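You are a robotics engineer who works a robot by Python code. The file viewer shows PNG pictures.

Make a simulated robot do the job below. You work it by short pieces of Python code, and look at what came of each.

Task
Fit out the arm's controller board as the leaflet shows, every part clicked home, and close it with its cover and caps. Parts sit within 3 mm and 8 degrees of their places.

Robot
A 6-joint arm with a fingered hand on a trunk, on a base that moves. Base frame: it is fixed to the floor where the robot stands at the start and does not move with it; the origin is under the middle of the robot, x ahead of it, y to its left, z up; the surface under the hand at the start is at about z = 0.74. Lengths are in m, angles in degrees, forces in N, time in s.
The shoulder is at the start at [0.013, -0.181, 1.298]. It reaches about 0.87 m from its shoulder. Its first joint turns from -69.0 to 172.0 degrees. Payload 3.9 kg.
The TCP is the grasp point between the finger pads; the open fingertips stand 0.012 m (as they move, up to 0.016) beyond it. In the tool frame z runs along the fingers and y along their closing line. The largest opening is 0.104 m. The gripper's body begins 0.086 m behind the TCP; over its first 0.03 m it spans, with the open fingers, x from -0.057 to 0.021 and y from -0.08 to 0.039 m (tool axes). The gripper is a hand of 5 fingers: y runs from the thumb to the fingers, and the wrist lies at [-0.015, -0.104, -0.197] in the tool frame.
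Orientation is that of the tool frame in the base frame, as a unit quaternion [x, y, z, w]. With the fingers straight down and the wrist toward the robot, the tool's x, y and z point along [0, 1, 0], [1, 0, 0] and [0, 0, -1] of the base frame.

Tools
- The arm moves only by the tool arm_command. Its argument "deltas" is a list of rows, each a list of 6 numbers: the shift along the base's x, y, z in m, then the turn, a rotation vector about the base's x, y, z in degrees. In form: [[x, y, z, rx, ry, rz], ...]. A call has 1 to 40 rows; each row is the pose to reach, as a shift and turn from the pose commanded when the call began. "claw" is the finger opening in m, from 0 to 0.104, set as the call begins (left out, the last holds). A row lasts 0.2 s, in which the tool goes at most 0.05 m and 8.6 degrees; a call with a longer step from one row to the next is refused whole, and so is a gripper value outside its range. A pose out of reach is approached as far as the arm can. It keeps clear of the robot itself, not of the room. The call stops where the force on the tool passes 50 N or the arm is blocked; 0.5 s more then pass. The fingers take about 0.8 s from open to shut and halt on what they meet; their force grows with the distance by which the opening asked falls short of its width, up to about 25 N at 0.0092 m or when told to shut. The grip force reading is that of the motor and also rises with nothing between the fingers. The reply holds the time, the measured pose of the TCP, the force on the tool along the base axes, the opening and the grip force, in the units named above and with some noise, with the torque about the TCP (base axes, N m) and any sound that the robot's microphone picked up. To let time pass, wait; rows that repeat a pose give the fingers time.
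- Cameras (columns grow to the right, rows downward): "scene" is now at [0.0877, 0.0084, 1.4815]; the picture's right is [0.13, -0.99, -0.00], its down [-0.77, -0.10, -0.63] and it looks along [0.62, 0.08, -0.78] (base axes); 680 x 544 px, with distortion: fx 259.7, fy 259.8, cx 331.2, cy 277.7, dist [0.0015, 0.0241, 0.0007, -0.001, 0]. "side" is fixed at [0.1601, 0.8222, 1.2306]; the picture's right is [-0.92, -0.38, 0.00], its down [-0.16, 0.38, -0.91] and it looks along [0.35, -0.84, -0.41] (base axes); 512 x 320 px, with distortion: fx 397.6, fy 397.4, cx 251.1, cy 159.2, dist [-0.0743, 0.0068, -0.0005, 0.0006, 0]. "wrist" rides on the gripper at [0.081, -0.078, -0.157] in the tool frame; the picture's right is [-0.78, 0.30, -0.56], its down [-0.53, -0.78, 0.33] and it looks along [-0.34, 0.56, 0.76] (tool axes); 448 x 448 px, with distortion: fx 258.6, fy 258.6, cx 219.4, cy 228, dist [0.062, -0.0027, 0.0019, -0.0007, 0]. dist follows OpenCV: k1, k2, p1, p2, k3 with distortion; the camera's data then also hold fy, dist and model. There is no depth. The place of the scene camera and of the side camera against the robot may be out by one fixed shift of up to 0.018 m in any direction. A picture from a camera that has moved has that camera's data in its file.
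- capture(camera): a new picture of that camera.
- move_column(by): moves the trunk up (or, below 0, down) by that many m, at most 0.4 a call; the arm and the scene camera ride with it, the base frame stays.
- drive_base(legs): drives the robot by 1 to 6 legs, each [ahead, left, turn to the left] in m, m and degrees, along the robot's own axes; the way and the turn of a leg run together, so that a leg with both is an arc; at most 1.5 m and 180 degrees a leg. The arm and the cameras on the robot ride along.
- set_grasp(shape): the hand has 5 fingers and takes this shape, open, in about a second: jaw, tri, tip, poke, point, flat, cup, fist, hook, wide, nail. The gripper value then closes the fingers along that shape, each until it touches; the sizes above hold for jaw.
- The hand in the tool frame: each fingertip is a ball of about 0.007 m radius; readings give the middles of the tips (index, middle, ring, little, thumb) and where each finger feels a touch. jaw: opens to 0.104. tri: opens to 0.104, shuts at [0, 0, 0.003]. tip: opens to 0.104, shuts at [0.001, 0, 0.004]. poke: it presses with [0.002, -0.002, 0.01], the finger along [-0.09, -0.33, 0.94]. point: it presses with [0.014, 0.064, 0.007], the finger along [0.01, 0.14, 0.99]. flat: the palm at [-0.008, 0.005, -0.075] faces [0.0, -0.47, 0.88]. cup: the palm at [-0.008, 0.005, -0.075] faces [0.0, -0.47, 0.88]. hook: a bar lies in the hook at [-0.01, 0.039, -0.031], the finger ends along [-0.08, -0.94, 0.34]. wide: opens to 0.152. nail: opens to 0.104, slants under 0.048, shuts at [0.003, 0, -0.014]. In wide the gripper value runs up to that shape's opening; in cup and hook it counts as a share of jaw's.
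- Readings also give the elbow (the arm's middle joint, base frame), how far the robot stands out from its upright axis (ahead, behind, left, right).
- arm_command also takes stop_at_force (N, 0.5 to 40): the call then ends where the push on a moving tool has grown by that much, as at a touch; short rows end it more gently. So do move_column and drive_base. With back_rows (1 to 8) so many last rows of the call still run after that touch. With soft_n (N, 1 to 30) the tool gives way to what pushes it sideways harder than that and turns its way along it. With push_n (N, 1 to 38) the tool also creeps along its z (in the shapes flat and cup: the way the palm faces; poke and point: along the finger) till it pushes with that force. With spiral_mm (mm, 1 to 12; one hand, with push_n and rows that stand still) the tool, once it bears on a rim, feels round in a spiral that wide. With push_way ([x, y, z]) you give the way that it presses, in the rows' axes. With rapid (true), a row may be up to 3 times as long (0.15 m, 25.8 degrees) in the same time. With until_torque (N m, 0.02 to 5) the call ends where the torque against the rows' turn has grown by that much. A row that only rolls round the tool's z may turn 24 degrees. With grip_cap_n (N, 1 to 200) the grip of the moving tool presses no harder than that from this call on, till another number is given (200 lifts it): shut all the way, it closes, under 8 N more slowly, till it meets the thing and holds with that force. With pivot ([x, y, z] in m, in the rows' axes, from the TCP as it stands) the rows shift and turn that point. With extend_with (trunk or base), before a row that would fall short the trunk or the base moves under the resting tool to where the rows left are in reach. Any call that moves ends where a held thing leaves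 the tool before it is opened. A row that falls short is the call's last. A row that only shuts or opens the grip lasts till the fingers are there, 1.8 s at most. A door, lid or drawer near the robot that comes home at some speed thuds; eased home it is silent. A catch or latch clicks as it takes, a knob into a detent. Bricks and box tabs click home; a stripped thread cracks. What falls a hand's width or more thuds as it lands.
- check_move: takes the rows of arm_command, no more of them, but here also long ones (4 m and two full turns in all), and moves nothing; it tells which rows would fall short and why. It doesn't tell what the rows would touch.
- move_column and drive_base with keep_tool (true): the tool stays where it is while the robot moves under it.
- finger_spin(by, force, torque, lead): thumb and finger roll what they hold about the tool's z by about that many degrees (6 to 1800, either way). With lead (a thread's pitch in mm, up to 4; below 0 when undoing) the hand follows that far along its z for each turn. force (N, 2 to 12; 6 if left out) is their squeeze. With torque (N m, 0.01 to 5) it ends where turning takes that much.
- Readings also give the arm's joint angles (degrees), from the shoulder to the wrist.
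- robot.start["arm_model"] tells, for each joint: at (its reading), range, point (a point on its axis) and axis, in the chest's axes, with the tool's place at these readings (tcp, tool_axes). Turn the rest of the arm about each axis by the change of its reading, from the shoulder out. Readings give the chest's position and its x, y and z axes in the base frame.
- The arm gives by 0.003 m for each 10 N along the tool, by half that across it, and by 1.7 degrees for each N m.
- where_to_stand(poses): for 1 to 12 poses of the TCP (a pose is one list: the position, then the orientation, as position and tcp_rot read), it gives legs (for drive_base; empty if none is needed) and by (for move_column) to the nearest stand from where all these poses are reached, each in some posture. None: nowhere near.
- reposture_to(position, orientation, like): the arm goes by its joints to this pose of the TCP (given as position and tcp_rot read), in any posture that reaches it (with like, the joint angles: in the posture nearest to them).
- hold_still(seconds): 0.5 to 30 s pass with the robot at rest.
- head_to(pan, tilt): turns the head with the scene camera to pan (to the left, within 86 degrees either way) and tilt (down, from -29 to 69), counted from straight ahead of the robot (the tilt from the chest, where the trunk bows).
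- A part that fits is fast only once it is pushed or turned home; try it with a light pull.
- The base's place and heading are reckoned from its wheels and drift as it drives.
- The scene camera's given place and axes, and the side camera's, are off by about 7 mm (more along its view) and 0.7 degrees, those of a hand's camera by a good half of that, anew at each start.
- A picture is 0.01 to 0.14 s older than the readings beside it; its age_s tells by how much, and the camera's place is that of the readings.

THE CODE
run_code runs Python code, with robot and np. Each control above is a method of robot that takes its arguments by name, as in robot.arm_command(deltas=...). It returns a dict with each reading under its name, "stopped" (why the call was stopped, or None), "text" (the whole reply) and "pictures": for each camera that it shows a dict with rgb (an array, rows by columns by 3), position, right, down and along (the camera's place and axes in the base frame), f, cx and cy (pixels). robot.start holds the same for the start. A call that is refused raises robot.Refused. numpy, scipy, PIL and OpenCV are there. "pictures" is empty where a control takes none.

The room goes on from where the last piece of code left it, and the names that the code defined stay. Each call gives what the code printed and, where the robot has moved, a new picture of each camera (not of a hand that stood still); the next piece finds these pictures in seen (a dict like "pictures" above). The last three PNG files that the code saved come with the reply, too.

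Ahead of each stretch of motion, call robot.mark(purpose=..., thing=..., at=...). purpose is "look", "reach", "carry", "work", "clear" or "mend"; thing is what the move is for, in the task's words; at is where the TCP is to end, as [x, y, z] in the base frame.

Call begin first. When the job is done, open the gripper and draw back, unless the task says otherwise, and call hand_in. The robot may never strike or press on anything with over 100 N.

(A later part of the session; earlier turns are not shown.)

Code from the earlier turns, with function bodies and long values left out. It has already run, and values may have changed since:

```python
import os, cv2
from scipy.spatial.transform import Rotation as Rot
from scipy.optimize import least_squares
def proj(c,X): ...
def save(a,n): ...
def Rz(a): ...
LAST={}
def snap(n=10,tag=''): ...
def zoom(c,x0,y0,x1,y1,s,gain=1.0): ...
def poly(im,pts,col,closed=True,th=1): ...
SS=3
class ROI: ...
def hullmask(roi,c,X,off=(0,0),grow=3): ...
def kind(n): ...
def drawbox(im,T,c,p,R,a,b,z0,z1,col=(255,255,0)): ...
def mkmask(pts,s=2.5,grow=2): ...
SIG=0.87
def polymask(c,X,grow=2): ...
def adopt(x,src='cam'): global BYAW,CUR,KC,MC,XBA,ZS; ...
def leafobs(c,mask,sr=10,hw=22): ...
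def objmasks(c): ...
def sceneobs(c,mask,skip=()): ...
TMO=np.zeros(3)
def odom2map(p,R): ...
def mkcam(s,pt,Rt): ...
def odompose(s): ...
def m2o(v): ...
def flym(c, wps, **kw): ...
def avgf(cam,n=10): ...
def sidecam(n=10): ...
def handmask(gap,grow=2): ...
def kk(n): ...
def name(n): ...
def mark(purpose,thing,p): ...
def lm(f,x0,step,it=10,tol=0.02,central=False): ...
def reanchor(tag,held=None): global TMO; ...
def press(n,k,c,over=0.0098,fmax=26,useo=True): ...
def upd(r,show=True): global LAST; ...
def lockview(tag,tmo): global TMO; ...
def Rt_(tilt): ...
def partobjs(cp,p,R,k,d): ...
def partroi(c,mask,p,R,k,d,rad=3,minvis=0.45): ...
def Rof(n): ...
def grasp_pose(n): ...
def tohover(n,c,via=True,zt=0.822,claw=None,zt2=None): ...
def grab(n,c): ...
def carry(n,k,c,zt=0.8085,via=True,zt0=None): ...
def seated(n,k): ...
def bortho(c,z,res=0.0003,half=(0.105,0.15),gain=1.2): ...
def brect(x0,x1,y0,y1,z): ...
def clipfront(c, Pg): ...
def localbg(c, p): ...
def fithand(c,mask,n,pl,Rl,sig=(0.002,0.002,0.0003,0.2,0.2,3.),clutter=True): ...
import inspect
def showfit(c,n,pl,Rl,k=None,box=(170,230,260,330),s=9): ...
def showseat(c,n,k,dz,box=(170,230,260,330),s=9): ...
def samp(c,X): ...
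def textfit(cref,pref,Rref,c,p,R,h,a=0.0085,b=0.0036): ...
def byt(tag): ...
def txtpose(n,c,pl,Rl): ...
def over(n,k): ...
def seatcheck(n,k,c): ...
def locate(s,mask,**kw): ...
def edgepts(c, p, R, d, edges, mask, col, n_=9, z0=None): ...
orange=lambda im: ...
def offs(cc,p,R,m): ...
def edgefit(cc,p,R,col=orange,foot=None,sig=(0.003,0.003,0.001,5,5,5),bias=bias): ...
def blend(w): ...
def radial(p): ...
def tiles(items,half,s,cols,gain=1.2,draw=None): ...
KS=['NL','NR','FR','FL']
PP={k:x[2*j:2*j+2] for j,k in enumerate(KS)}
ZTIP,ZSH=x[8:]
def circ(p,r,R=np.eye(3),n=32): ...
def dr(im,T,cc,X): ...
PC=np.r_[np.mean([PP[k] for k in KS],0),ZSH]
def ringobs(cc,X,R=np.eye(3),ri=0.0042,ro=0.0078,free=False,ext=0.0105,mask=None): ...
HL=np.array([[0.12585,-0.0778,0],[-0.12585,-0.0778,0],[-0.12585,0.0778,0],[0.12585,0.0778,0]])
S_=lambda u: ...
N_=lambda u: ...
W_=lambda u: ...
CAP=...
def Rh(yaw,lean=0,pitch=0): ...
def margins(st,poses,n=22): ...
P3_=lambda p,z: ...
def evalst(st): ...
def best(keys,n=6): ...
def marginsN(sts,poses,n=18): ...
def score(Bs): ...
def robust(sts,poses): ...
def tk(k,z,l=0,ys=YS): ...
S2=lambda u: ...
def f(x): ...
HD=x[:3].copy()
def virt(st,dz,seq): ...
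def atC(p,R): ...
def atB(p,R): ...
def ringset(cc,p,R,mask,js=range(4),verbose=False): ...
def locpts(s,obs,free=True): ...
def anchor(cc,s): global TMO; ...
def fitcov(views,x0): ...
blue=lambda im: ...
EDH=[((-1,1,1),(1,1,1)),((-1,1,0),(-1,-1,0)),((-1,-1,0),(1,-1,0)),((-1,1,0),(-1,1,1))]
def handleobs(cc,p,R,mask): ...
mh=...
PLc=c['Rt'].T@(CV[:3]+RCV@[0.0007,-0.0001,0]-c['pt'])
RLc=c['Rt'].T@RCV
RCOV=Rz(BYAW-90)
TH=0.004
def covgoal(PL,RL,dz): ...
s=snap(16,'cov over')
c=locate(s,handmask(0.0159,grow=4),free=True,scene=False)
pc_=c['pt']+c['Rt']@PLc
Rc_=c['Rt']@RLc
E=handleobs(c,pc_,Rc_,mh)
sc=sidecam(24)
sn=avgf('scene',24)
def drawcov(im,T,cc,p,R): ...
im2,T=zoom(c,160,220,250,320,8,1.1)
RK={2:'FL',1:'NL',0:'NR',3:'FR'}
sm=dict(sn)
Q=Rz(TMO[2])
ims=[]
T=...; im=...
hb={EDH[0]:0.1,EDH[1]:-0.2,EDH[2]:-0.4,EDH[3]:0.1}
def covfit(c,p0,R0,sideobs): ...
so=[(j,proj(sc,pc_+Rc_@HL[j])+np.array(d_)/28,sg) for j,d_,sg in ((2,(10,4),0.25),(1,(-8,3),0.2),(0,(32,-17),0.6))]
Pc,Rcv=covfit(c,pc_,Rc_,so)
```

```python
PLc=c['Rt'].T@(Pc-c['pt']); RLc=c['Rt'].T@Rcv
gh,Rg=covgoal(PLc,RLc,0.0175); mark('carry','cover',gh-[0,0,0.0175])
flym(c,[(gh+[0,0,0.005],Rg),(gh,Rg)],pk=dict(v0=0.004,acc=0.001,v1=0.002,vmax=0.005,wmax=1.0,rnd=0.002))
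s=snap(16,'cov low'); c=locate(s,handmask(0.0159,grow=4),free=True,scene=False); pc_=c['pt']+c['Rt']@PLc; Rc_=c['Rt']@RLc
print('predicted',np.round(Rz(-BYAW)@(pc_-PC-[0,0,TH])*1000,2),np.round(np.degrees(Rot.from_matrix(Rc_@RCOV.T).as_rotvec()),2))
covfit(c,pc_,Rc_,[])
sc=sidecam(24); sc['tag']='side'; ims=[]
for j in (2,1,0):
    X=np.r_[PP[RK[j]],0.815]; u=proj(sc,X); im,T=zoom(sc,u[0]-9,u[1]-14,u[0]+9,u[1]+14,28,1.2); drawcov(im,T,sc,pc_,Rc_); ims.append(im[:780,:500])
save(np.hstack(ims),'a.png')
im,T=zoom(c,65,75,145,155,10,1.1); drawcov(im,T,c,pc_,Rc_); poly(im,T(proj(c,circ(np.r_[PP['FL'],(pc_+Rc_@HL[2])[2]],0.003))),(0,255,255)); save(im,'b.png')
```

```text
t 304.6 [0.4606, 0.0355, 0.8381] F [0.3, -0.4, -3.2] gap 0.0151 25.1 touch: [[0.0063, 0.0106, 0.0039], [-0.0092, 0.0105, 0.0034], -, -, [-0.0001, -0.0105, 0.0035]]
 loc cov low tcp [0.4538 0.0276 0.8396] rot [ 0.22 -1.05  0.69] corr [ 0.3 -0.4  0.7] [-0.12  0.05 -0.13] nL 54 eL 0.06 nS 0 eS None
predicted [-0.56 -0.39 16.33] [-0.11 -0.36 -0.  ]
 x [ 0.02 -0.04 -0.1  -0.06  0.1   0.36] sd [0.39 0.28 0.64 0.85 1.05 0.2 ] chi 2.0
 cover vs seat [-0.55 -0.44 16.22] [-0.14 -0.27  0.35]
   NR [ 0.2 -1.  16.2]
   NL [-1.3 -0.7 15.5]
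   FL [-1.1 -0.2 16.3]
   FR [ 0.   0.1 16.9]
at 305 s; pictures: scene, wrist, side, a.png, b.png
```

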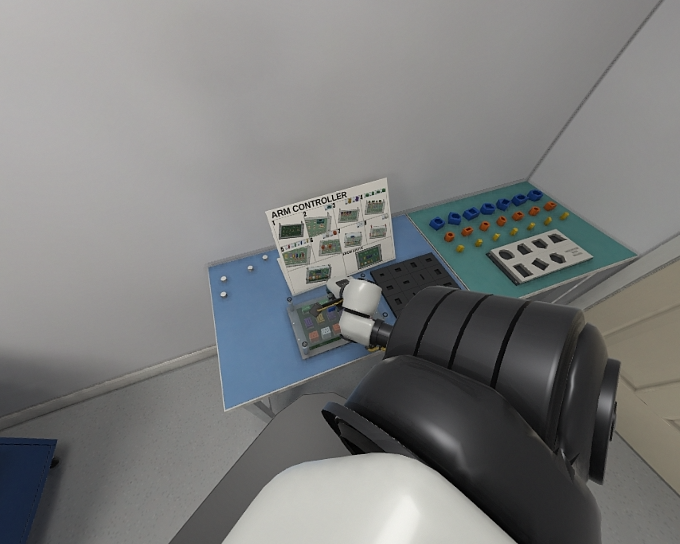

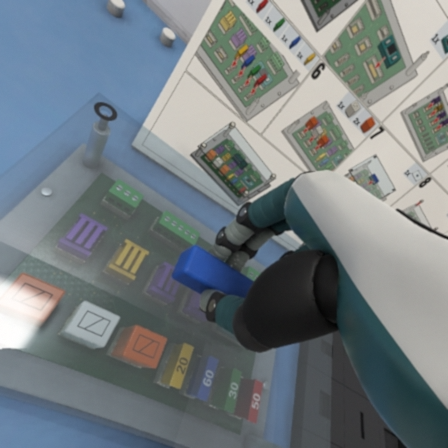

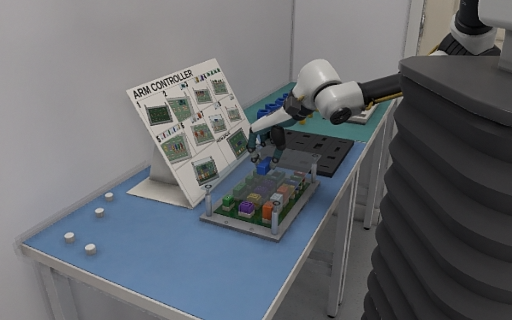

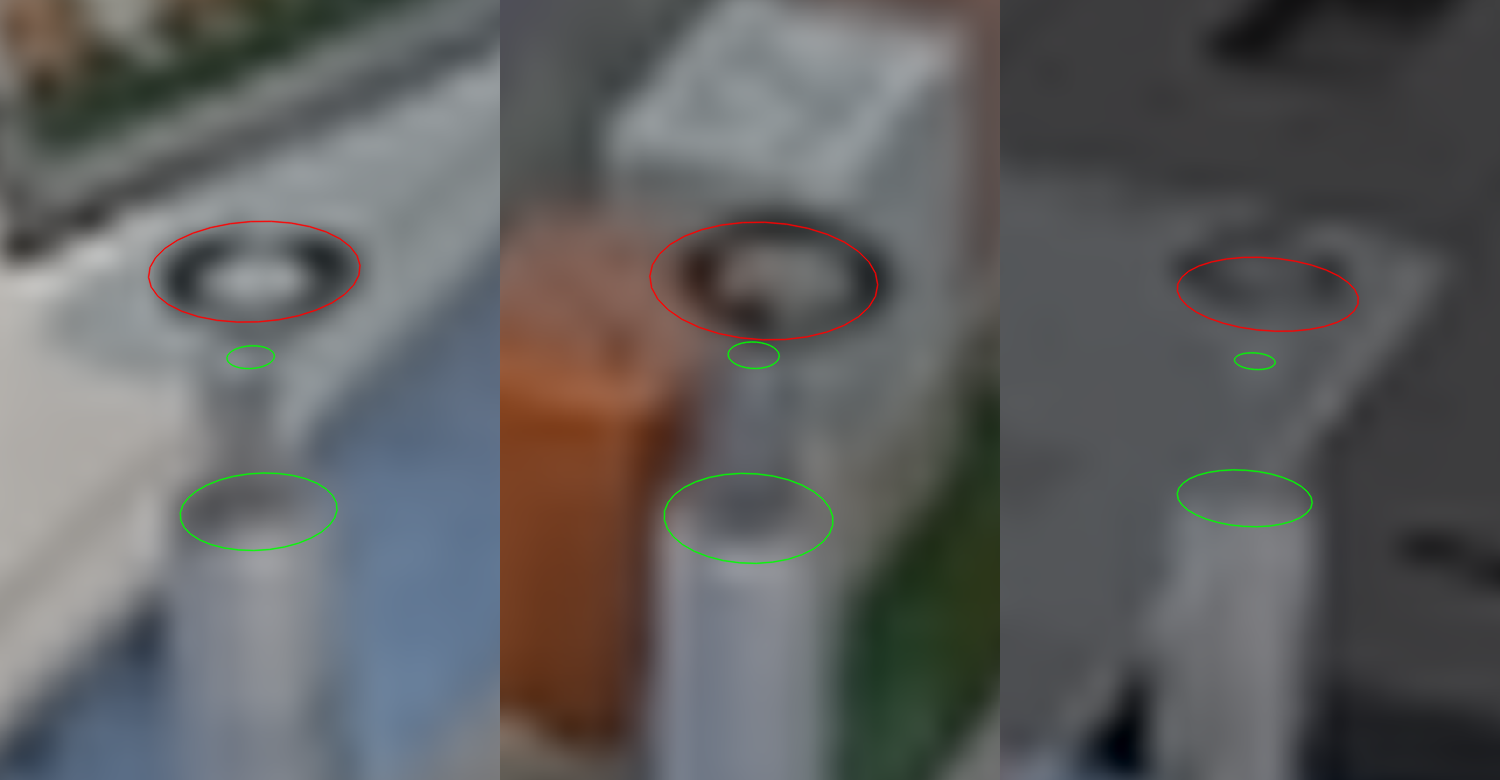

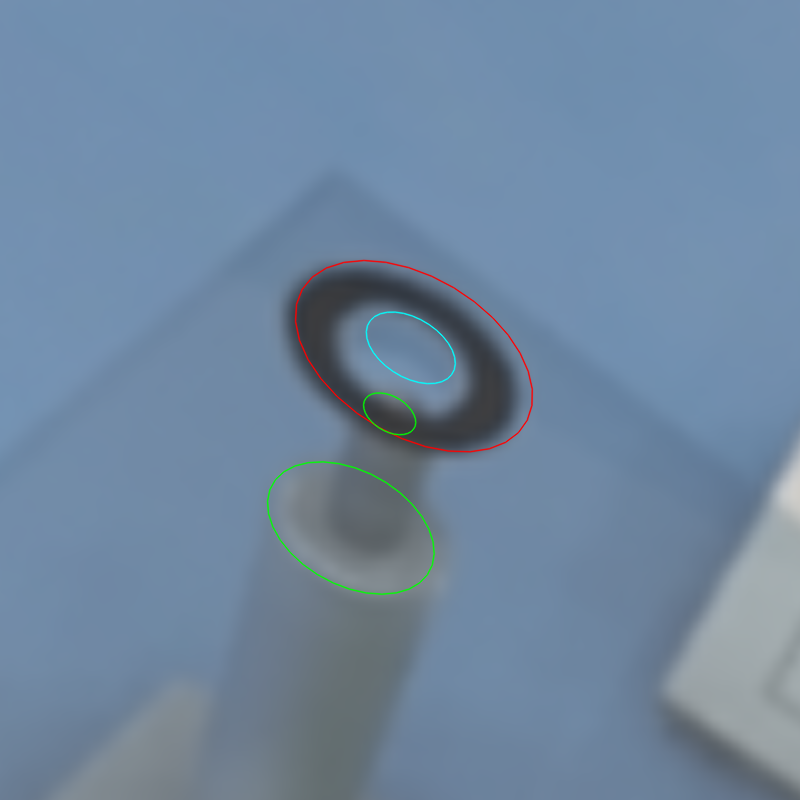

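```python
so=[(j,proj(sc,pc_+Rc_@HL[j])+np.array(d_)/28,sg) for j,d_,sg in ((2,(11,3),0.2),(1,(22,-4),0.25),(0,(-6,-16),0.5))]
Pc,Rcv=covfit(c,pc_,Rc_,so); PLc=c['Rt'].T@(Pc-c['pt']); RLc=c['Rt'].T@Rcv
gh,Rg=covgoal(PLc,RLc,0.0); mark('work','cover',gh)
d=m2o(gh-c['pt']); rv=m2o(np.degrees(Rot.from_matrix(Rg@c['Rt'].T).as_rotvec())); h=-d[2]; print(d,rv)
rows=[[float(d[0]),float(d[1]),float(z-h)]+list(map(float,rv)) for z in (h-0.0005,h-0.0015,0.0132,0.0115,0.0095,0.007,0.0045,0.002,0.0,-0.0015,-0.0025,-0.0025)]
r=upd(robot.arm_command(deltas=rows,stop_at_force=7)); print(r['wrist_torque'])
s=snap(16,'cov down'); c=locate(s,handmask(0.0159,grow=4),free=True,scene=False); print('hand vs plan',np.round((c['pt']-gh)*1000,1))
PS=PC+[0,0,TH]; sc=sidecam(24); sc['tag']='side'
im,T=zoom(sc,195,135,330,235,10,1.2); drawcov(im,T,sc,PS,RCOV); save(im,'a.png')
im,T=zoom(c,65,70,145,150,10,1.1); drawcov(im,T,c,PS,RCOV); save(im,'b.png')
```

```text
x [-0.15 -0.05  0.17 -0.03  0.15  0.38] sd [0.31 0.23 0.48 0.24 0.24 0.15] chi 4.5
 cover vs seat [-0.73 -0.46 16.5 ] [-0.12 -0.22  0.38]
   NR [ 0.1 -1.  16.5]
   NL [-1.5 -0.7 15.9]
   FL [-1.3 -0.2 16.5]
   FR [-0.1  0.1 17.1]
[ 0.0008  0.0004 -0.0165] [ 0.1344  0.2135 -0.3776]
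t 307.1 [0.4625, 0.0371, 0.8225] F [-0.9, -1.2, 3.3] gap 0.0154 25.3 touch: [[0.0073, 0.0094, 0.0025], [-0.0093, 0.0093, 0.0028], -, -, [-0.0008, -0.0118, 0.0026]]
[0.01, -0.01, -0.03]
 loc cov down tcp [0.4556 0.0284 0.823 ] rot [ 0.47 -0.63  0.13] corr [ 0.2 -0.6  0.6] [-0.11  0.01 -0.13] nL 47 eL 0.05 nS 0 eS None
hand vs plan [ 0.9  0.5 -0.1]
at 307 s; pictures: scene, wrist, side, a.png, b.png
```

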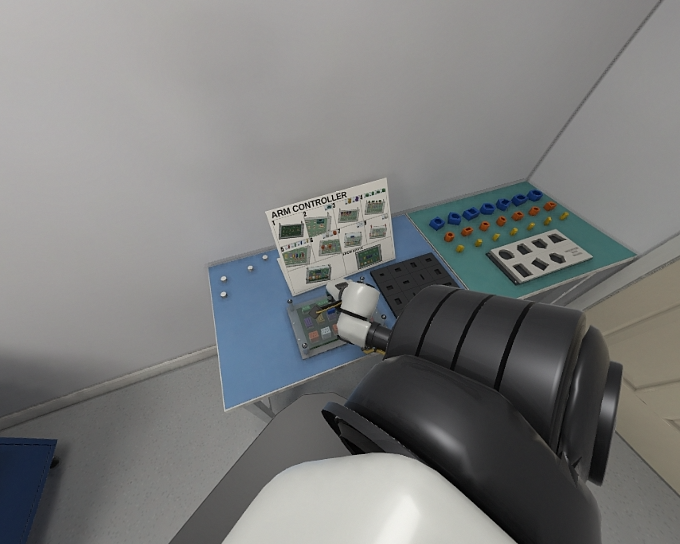

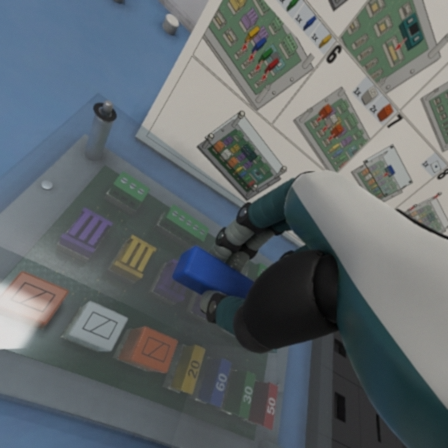

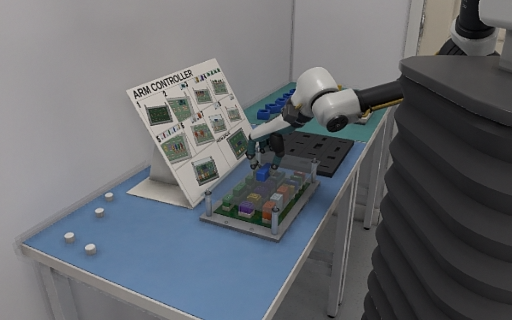

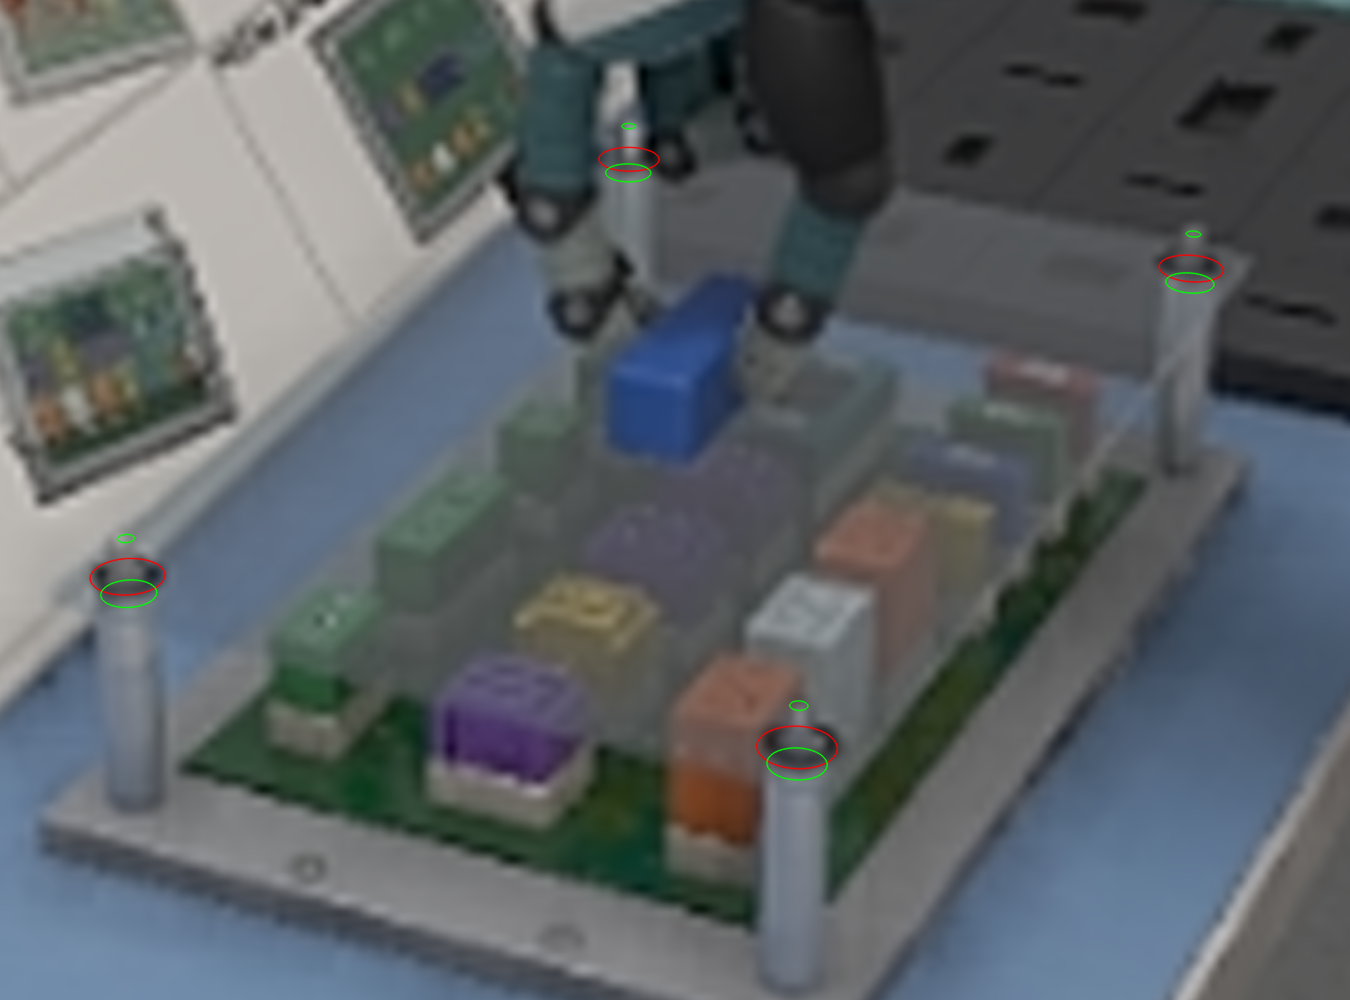

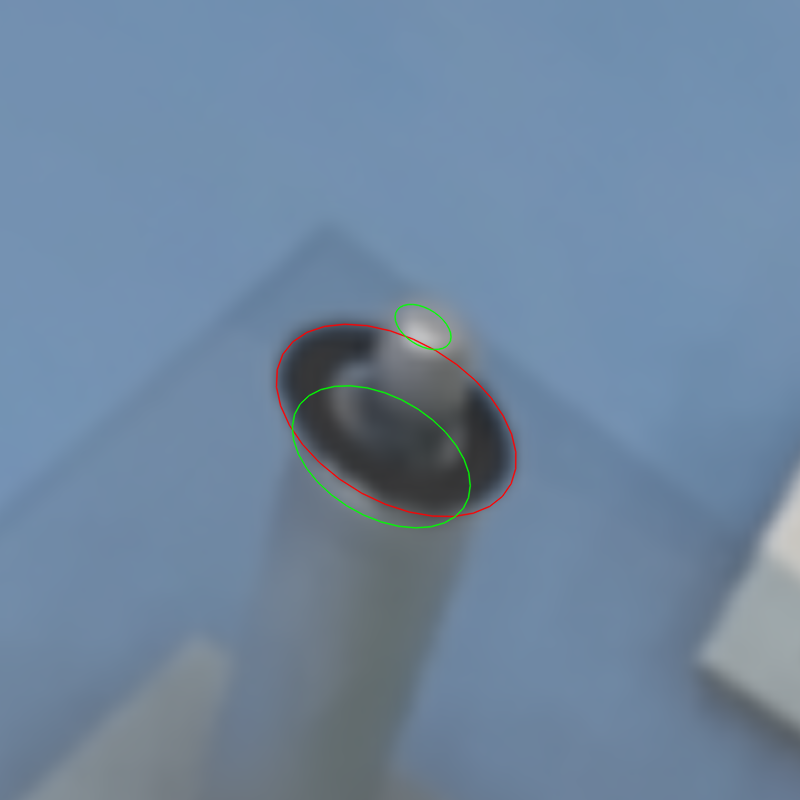

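```python
anchor(c,s); COVD=c
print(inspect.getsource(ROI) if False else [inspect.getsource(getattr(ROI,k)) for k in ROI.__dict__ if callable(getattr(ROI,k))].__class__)
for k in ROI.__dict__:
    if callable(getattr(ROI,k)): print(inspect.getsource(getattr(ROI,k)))
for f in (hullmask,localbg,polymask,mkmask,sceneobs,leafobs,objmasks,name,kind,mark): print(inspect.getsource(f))
print(SIG,SS)
```

```text
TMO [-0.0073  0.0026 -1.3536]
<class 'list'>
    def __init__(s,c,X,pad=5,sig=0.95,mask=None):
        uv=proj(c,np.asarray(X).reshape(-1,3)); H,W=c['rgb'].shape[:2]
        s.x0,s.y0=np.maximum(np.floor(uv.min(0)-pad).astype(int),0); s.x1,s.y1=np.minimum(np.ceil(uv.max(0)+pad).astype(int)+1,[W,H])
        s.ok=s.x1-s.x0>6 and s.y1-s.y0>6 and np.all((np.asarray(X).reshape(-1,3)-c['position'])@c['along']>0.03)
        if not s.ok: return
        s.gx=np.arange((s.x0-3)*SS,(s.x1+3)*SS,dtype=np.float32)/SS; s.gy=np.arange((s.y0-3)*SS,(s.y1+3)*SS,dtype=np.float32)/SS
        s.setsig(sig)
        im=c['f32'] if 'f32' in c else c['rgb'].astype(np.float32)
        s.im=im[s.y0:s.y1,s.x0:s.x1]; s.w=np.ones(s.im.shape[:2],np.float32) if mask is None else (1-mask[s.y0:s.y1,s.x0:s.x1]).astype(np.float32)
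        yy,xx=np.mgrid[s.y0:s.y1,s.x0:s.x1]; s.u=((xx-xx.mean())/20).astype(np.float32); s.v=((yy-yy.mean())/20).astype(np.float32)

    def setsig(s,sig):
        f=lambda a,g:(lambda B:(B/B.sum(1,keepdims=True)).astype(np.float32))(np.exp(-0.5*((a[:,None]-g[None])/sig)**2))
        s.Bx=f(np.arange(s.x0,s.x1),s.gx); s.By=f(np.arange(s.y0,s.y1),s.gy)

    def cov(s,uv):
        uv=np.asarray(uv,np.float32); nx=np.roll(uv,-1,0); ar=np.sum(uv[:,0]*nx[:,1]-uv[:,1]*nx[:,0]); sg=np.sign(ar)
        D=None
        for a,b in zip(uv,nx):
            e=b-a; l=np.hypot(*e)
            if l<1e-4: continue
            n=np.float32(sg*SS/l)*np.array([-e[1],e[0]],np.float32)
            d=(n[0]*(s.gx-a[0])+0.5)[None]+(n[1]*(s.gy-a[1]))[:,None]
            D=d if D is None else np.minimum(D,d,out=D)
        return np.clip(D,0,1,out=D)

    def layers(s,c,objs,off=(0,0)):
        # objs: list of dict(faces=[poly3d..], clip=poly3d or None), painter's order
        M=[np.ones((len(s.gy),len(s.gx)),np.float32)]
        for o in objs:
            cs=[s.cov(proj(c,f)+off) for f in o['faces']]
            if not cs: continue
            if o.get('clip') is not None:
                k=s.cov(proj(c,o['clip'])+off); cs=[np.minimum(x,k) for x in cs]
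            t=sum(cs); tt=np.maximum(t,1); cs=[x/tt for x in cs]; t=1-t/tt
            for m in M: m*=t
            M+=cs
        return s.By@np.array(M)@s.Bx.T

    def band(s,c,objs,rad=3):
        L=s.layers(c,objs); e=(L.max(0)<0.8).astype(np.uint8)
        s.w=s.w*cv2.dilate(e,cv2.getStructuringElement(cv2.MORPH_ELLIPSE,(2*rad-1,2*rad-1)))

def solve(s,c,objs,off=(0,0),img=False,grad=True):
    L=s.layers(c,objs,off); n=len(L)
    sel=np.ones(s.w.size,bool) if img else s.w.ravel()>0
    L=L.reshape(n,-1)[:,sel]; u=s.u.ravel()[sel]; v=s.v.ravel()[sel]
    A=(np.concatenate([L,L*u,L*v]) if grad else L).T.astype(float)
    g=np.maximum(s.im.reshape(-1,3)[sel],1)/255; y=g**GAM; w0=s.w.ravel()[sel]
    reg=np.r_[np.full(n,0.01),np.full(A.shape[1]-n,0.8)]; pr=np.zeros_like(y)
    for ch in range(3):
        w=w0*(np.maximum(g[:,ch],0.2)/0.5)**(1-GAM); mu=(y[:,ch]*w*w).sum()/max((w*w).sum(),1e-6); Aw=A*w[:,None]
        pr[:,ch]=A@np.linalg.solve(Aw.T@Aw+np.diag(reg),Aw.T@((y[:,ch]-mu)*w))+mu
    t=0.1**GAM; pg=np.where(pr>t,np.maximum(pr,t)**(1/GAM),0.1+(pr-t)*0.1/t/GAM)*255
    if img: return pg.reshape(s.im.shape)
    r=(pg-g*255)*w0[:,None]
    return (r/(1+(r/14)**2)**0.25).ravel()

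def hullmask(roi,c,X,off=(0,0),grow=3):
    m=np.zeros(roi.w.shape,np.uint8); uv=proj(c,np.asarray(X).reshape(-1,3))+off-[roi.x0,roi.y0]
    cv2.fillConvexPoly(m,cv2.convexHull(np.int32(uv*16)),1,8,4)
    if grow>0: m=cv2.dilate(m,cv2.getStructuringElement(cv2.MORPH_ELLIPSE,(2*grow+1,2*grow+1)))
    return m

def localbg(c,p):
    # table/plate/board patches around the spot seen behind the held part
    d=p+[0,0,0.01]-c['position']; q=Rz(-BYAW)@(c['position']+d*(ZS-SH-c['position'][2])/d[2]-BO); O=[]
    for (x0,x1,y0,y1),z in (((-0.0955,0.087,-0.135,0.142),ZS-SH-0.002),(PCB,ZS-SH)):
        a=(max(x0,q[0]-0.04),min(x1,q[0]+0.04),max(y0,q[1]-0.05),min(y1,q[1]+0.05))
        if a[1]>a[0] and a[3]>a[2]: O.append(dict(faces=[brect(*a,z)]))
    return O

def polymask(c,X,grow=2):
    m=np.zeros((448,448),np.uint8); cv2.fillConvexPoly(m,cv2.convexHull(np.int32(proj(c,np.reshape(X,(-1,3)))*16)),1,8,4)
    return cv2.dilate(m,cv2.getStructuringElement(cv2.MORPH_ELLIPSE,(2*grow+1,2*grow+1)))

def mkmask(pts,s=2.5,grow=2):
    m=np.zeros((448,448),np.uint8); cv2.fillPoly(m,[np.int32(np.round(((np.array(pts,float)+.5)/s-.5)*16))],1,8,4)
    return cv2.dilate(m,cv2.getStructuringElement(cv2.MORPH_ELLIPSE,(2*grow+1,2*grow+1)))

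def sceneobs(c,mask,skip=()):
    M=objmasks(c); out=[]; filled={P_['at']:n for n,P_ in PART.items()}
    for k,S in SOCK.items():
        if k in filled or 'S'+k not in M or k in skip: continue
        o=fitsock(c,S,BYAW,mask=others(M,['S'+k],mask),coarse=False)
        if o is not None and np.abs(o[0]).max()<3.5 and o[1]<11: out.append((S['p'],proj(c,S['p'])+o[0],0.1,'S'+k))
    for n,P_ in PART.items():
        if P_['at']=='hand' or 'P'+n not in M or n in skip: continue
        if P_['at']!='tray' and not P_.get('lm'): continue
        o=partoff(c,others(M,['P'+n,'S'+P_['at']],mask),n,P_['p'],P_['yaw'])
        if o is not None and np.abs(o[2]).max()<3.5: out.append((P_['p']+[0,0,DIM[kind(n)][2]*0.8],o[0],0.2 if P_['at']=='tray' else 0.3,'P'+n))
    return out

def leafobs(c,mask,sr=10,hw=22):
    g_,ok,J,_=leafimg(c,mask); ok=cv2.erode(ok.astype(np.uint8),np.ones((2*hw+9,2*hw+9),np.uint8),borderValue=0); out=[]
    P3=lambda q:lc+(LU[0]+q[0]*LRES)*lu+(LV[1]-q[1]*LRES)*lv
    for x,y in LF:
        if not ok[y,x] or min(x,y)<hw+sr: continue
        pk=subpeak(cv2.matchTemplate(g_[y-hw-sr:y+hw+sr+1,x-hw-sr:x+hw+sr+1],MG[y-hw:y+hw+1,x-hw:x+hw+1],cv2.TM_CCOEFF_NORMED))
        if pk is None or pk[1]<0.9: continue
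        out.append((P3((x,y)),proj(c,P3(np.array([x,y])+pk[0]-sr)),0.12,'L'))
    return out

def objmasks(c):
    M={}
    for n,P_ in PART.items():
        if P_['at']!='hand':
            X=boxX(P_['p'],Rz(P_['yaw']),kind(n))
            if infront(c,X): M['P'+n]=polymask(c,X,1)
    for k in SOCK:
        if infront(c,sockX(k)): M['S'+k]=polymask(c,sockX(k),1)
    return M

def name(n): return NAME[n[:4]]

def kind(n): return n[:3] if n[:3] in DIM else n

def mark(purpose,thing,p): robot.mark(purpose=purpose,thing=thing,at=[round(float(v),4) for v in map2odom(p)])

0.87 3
at 307 s; pictures: none, as the robot has not moved
```

```python
def capobjs(cp,p,R,r,h,ns=4,ch=0.0008):
    v=R.T@(cp-p); a0=np.arctan2(v[1],v[0]); da=np.arccos(min(1,r/max(np.hypot(v[0],v[1]),1e-6))); F=[]
    P=lambda a,z,rr=r:p+np.stack([rr*np.cos(a),rr*np.sin(a),z+0*a],-1)@R.T
    if da>0.2:
        e=np.linspace(a0-da,a0+da,ns+1)
        for i in range(ns): a=np.linspace(e[i],e[i+1],5); F.append(np.vstack([P(a,0.0003),P(a[[-1,0]],h-ch)]))
    return [dict(faces=F),dict(faces=[circ(p+R@[0,0,h-ch],r,R,24)]),dict(faces=[circ(p+R@[0,0,h],r-ch,R,24)])]
def caproi(cc,mask,p,R,r,h,grow=4):
    X=np.vstack([circ(p,r,R,12),circ(p+R@[0,0,h],r,R,12)])
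    if np.min((X-cc['position'])@cc['along'])<0.04: return None
    roi=ROI(cc,X,pad=grow+2,sig=SIG,mask=mask)
    if not roi.ok: return None
    hm=hullmask(roi,cc,X,grow=0); full=cv2.contourArea(cv2.convexHull(np.float32(proj(cc,X))))
    if (hm*roi.w).sum()<0.45*full: return None
    roi.w=roi.w*hullmask(roi,cc,X,grow=grow); return roi
def roivis(r,cc,objs,s=6):
    pr=r.solve(cc,objs,img=True); w=r.w[...,None]
    return cv2.resize(np.clip(np.hstack([r.im*1.1,pr*1.1*(0.4+0.6*w),128+3*(r.im-pr)*w]),0,255).astype(np.uint8),None,fx=s,fy=s,interpolation=cv2.INTER_CUBIC)
views=[byt(t) for t in ('relO1 over','relO1 pressed','relW over','relW pressed','cov hover','cov over','cov low','cov down')]
I3=np.eye(3); x=np.r_[CAP['c1'],CAP['c2'],0.009,0.014,0.742]
for rd in range(2):
    rs=[(i,cc,caproi(cc,handmask(0.03),P3_(x[2*i:2*i+2],x[6]),I3,x[4],x[5])) for i in range(2) for cc in views]; rs=[t for t in rs if t[2] is not None]
    f=lambda x:np.concatenate([r.solve(cc,capobjs(cc['position'],P3_(x[2*i:2*i+2],x[6]),I3,x[4],x[5])) for i,cc,r in rs]+[[(x[6]-0.742)/0.0005*30]])
    x,e=lm(f,x,2e-4,central=True); print(np.round(x,4),e,[(i,cc['tag']) for i,cc,r in rs])
vs=[cv2.resize(roivis(r,cc,capobjs(cc['position'],P3_(x[2*i:2*i+2],x[6]),I3,x[4],x[5])),(570,190)) for i,cc,r in rs][:10]
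save(np.vstack([np.hstack(vs[i:i+2]) for i in range(0,len(vs)-1,2)]),'a.png')
```

```text
[0.8075 0.1532 0.7817 0.2192 0.0097 0.015  0.7412] 6.185392784434683 [(0, 'relO1 over'), (0, 'relO1 pressed'), (0, 'relW over'), (0, 'relW pressed'), (0, 'cov over'), (0, 'cov low'), (0, 'cov down'), (1, 'relO1 over'), (1, 'relO1 pressed'), (1, 'cov hover'), (1, 'cov over'), (1, 'cov low')]
[0.8074 0.1532 0.7816 0.2192 0.0097 0.0152 0.7412] 6.414652799818747 [(0, 'relO1 over'), (0, 'relO1 pressed'), (0, 'relW over'), (0, 'relW pressed'), (0, 'cov over'), (0, 'cov low'), (0, 'cov down'), (1, 'relO1 over'), (1, 'relO1 pressed'), (1, 'cov hover'), (1, 'cov over'), (1, 'cov low')]
at 307 s; pictures: a.png
```

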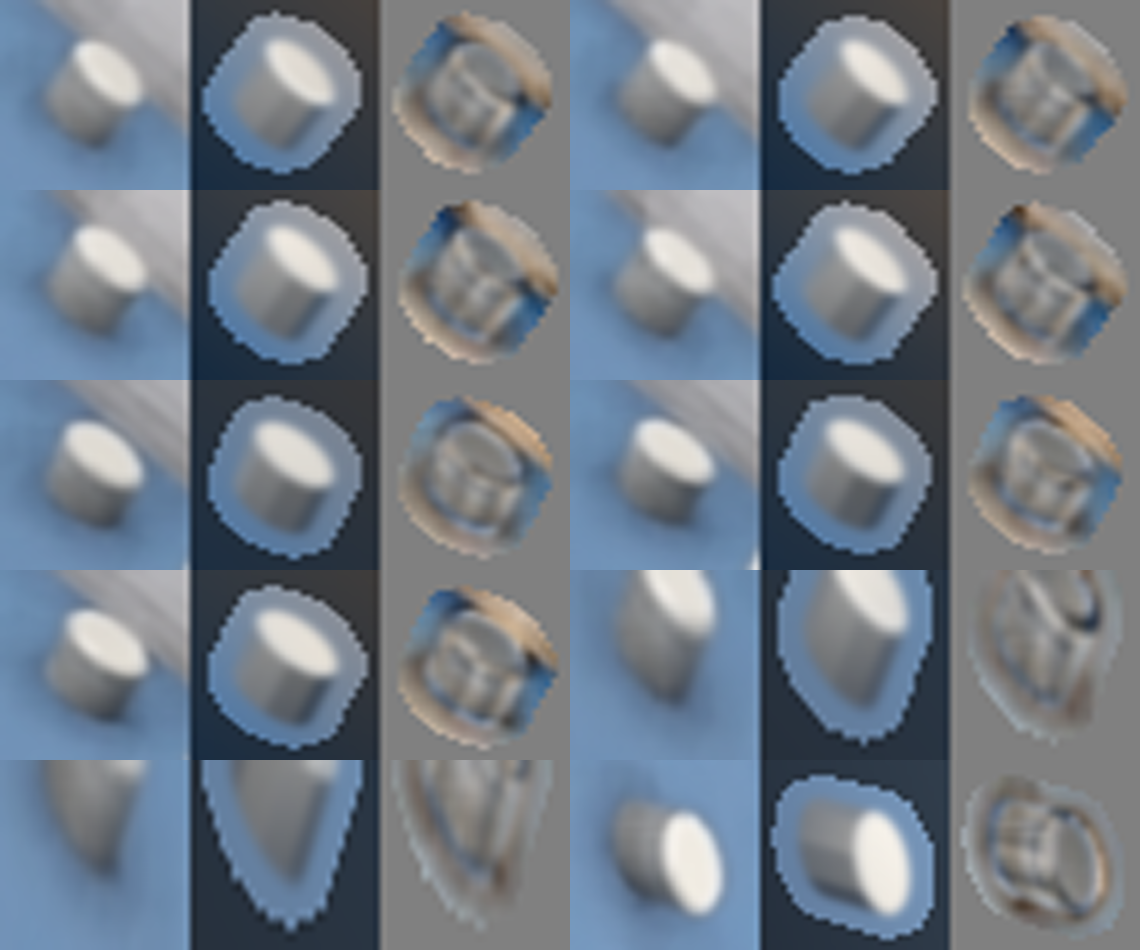

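```python
CAP['c1']=x[0:2].copy(); CAP['c2']=x[2:4].copy(); CR,CH,ZTB=0.0095,0.015,0.7415
def mapbase():
    b=LAST['robot x, y, heading']; p=Rz(TMO[2])@[b[0],b[1],0]+[TMO[0],TMO[1],0]; return np.array([p[0],p[1],b[2]+TMO[2]])
mb=mapbase(); print(mb)
YS=[-50,-35,-20,-5,10,25,40]
def tab(p,zs,hs,dz=0.0485,l=0):
    m=marginsN([(mb[0],mb[1],h,dz) for h in hs],[(P3_(p,z),Rh(y,l)) for y in YS for z in zs],35).reshape(len(hs),len(YS),len(zs)).min(-1)
    for h,r_ in zip(hs,m): print('   h',h,' '.join('%3d'%v if v>-20 else '  .' for v in r_))
print('yaws',YS)
for k,hs in (('c4',(44,48,52)),('c3',(66,70,74,78)),('c2',(62,66,70))): print(k); tab(CAP[k],(0.753,0.80),hs)
for k,hs in (('NL',(40,44,48,52)),('NR',(4,8,12,16)),('FR',(20,24,28,32))): print(k); tab(PP[k],(0.805,0.865),hs)
for dz in (-0.06,-0.09):
    print('c1',dz); tab(CAP['c1'],(0.753,0.80),(44,48,52),dz,-10); print('FL',dz); tab(PP['FL'],(0.805,0.855),(44,48,52),dz,-10)
```

```text
[ 0.0236  0.2694 24.1464]
yaws [-50, -35, -20, -5, 10, 25, 40]
c4
   h 44   .   .   3  18  23  22  24
   h 48   .   .  16  25  25  23  25
   h 52   .   9  23  31  27  24  25
c3
   h 66   .   .   5  19  18  15   .
   h 70   .   .  16  24  18  13   .
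   h 74   .   3  22  25  17  11  11
   h 78   .  15  27  25  15   7   5
c2
   h 62   .   .  17  20  14  14   .
   h 66   .  11  23  20  13  11   .
   h 70   .  18  27  19  10   7   .
NL
   h 40  -1   3  17  16  14  14  12
   h 44  10  15  17  15  14  10   4
   h 48  18  18  16  15  10   4  -3
   h 52  17  16  15  11   5  -1 -13
NR
   h 4  29  27  26  26  27  22  24
   h 8  27  26  25  24  17   8   3
   h 12  26  24  20  12   .   .   .
   h 16  24  19   8   .   .   .   .
FR
   h 20  39  44  35  26  17  13  20
   h 24  41  36  28  18   3  -5   5
   h 28  33  22   .   .   .   .   .
   h 32  15   .   .   .   .   .   .
c1 -0.06
   h 44  23  32  36  32  31   .   .
   h 48  30  38  37  31  30   .   .
   h 52  36  43  36  29  27  28   .
FL -0.06
   h 44  11   .   .   .   .   .   .
   h 48   .   .   .   .   .   .   .
   h 52   .   .   .   .   .   .   .
c1 -0.09
   h 44  33  40  42  37  36  27   .
   h 48  39  45  42  36  33  34   .
   h 52  38  48  40  32  28  33   .
FL -0.09
   h 44   8   .   .   .   .   .   .
   h 48   .   .   .   .   .   .   .
   h 52   .   .   .   .   .   .   .
at 307 s; pictures: none, as the robot has not moved
```

```python
def turn(hmap):
    a=float(hmap-mapbase()[2]); r=upd(robot.drive_base(legs=[[0.,0.,a]])); print(' base (map)',np.round(mapbase(),3)); return r
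def odoc(tag,n_=14):
    s=snap(n_,tag); return mkcam(s,*odom2map(*odompose(s)))
GHC=0.014; OPC=0.032
def capgrasp(p,R): return P3_(p,ZTB+GHC-0.0035)-R@[0.0004,-0.0002,0.0035]
p=c['pt']; mark('clear','cover',[p[0],p[1],0.862])
upd(robot.arm_command(deltas=[[0,0,0.001,0,0,0]],claw=0.034))
flym(dict(pt=p+[0,0,0.001],Rt=c['Rt']),[([p[0],p[1],0.866],c['Rt'])],pk=dict(v0=0.006,acc=0.008,v1=0.008))
R4=Rh(-10); g=capgrasp(CAP['c4'],R4); mark('reach','cap',g)
upd(robot.set_grasp(shape='tip'))
turn(48)
c=odoc('turned'); print(c['pt'])
flym(c,[(g+[-0.02,-0.012,0.05],R4),(g+[0,0,0.021],R4)],claw=OPC,pk=dict(v1=0.004))
c=odoc('c4 hover')
```

```text
t 308.5 [0.4634, 0.0375, 0.8214] F [-0.7, 0.7, -0.4] gap 0.0347 0.1
t 309.8 [0.4634, 0.0379, 0.8638] F [-0.1, 0.1, -0.1] gap 0.0347 0.1
t 310.7 [0.4621, 0.0378, 0.863] F [-0.6, -0.4, 0.4] gap 0.0922 0.1
t 312.6 [0.5191, 0.2264, 0.8646] F [0.3, 0.3, 0.2] gap 0.0921 0.1
 base (map) [ 0.022  0.274 46.846]
[0.5167 0.2172 0.8641]
t 315.8 [0.7081, 0.3505, 0.7748] F [0.7, -0.1, 1.1] gap 0.031 0.1
at 316 s; pictures: scene, wrist, side
```

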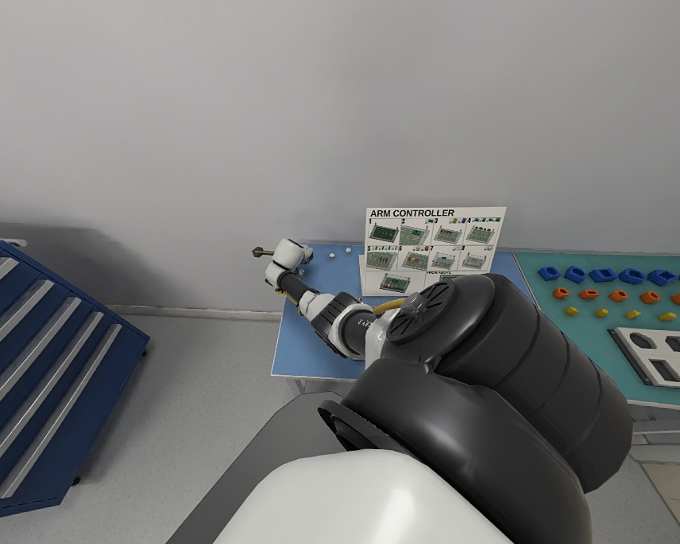

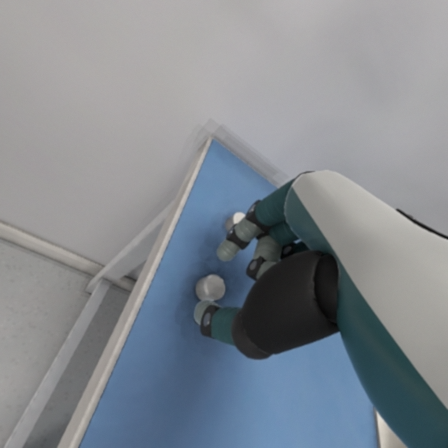

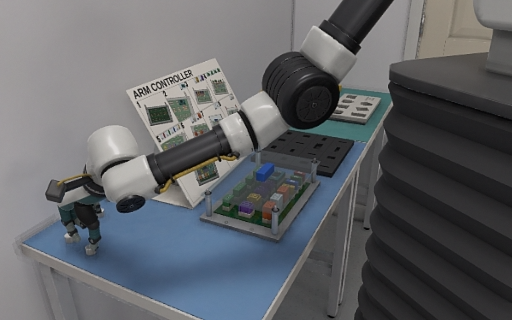

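```python
def fitcap(cc,p0,mask,free=False,search=0.008,R=I3):
    p=np.array(p0,float)
    if search:
        roi=ROI(cc,np.vstack([circ(p,CR+search,R,12),circ(p+[0,0,CH],CR+search,R,12)]),pad=2,sig=SIG,mask=mask)
        g_=np.arange(-search,search+1e-6,0.002); p=min([p+[a,b,0] for a in g_ for b in g_],key=lambda q:(roi.solve(cc,capobjs(cc['position'],q,R,CR,CH,1),grad=False)**2).sum())
    x=np.r_[p[:2],CR,CH]; nf=4 if free else 2
    for rd in range(2):
        r=caproi(cc,mask,P3_(x,p[2]),R,x[2],x[3])
        ob=lambda y:capobjs(cc['position'],P3_(y,p[2]),R,*np.r_[y,x[nf:]][2:4])
        y,e=lm(lambda y:r.solve(cc,ob(y)),x[:nf],1.5e-4,central=True); x[:nf]=y
    return x,e,roivis(r,cc,ob(y))
mk_=handmask(LAST['finger_gap'])
for fr in (False,True):
    x,e,v=fitcap(c,P3_(CAP['c4'],ZTB),mk_,free=fr); print(np.round(x,4),round(e,2),np.round((x[:2]-c['pt'][:2])*1000,1))
im,T=zoom(c,170,200,280,340,7,1.1); poly(im,T(proj(c,circ(P3_(x,ZTB),x[2]))),(255,0,0)); poly(im,T(proj(c,circ(P3_(x,ZTB+x[3]),x[2]))),(255,0,0)); save(im,'a.png'); save(v,'b.png'); print(c['pt'],LAST['fingertips'])
```

```text
[0.7096 0.3264 0.0095 0.015 ] 5.53 [  0.4 -10. ]
[0.6992 0.3411 0.0111 0.0383] 6.74 [-9.9  4.6]
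[0.7091 0.3364 0.7758] [[0.0015, 0.0228, 0.004], [-0.0091, -0.0039, -0.0477], [-0.0244, -0.0078, -0.055], [-0.0361, -0.0084, -0.0628], [0.0002, -0.0242, 0.003]]
at 316 s; pictures: a.png, b.png
```

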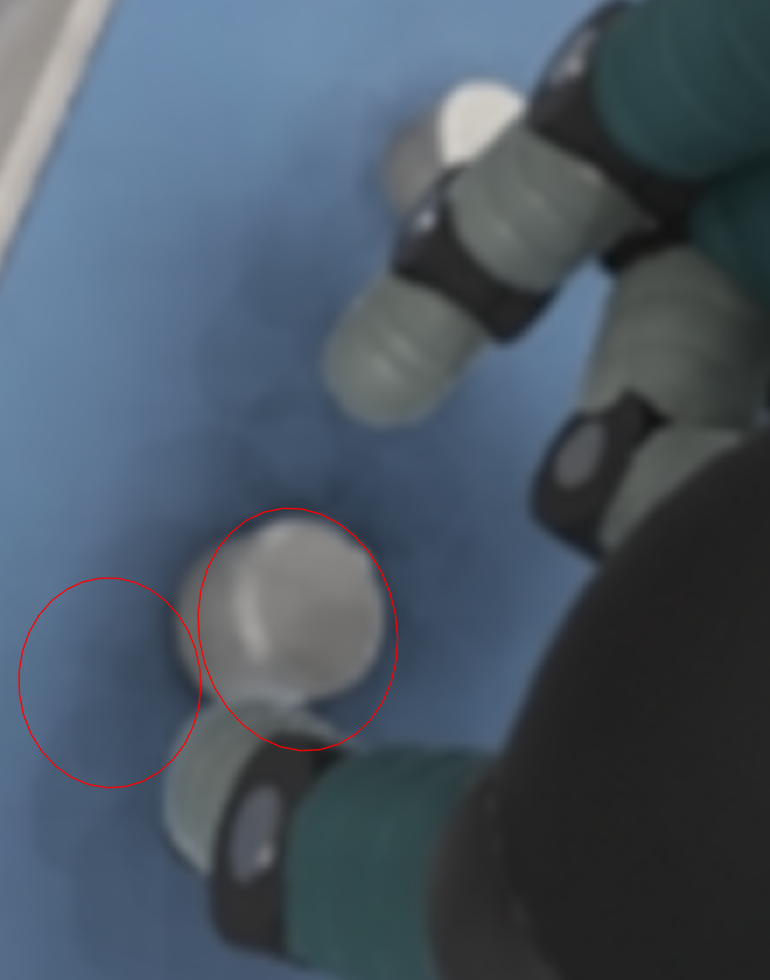

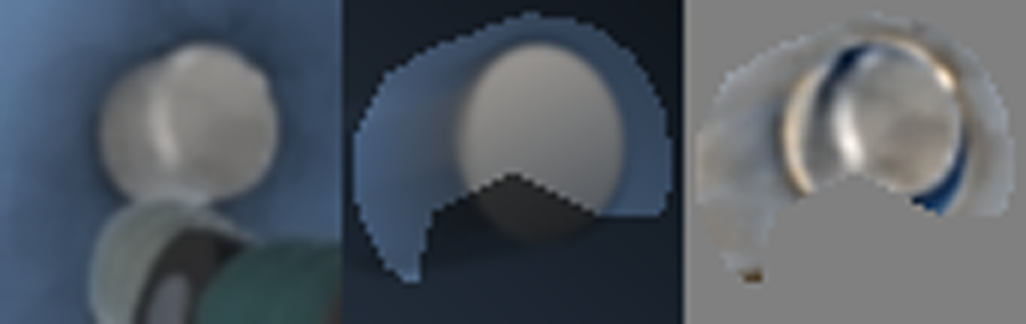

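```python
def showcap(cc,p,R=I3,box=(170,210,270,330),s=7,r=None,h=None,post=None):
    im,T=zoom(cc,*box,s,1.1); r=r or CR; h=h or CH
    poly(im,T(proj(cc,circ(p,r,R))),(255,0,0)); poly(im,T(proj(cc,circ(p+R@[0,0,h],r,R))),(255,0,0))
    if post is not None:
        for r_,z in ((0.008,ZSH+TH),(0.0018,ZTIP)): poly(im,T(proj(cc,circ(P3_(post,z),r_))),(0,255,0))
    return im
x,e,v=fitcap(c,P3_(CAP['c4'],ZTB),mk_); print(x,e); x2,e2,v2=fitcap(c,P3_(x,ZTB),mk_,free=True,search=0); print(x2,e2)
save(np.hstack([showcap(c,P3_(x,ZTB)),showcap(c,P3_(x2,ZTB),r=x2[2],h=x2[3])]),'a.png'); save(v,'b.png')
sc=sidecam(14); im,T=zoom(sc,50,190,130,270,10,1.1)
for k in ('c3','c4'): poly(im,T(proj(sc,circ(P3_(CAP[k],ZTB+CH),CR))),(255,0,0))
for t in np.array(LAST['fingertips'])[[0,4]]: poly(im,T(proj(sc,circ(c['pt']+c['Rt']@t,0.007,np.array([sc['right'],sc['down'],sc['along']]).T))),(0,255,0))
save(im,'c.png')
```

```text
[0.7096 0.3264 0.0095 0.015 ] 5.5267253
[0.71   0.3255 0.0096 0.0141] 5.146092
at 316 s; pictures: a.png, b.png, c.png
```

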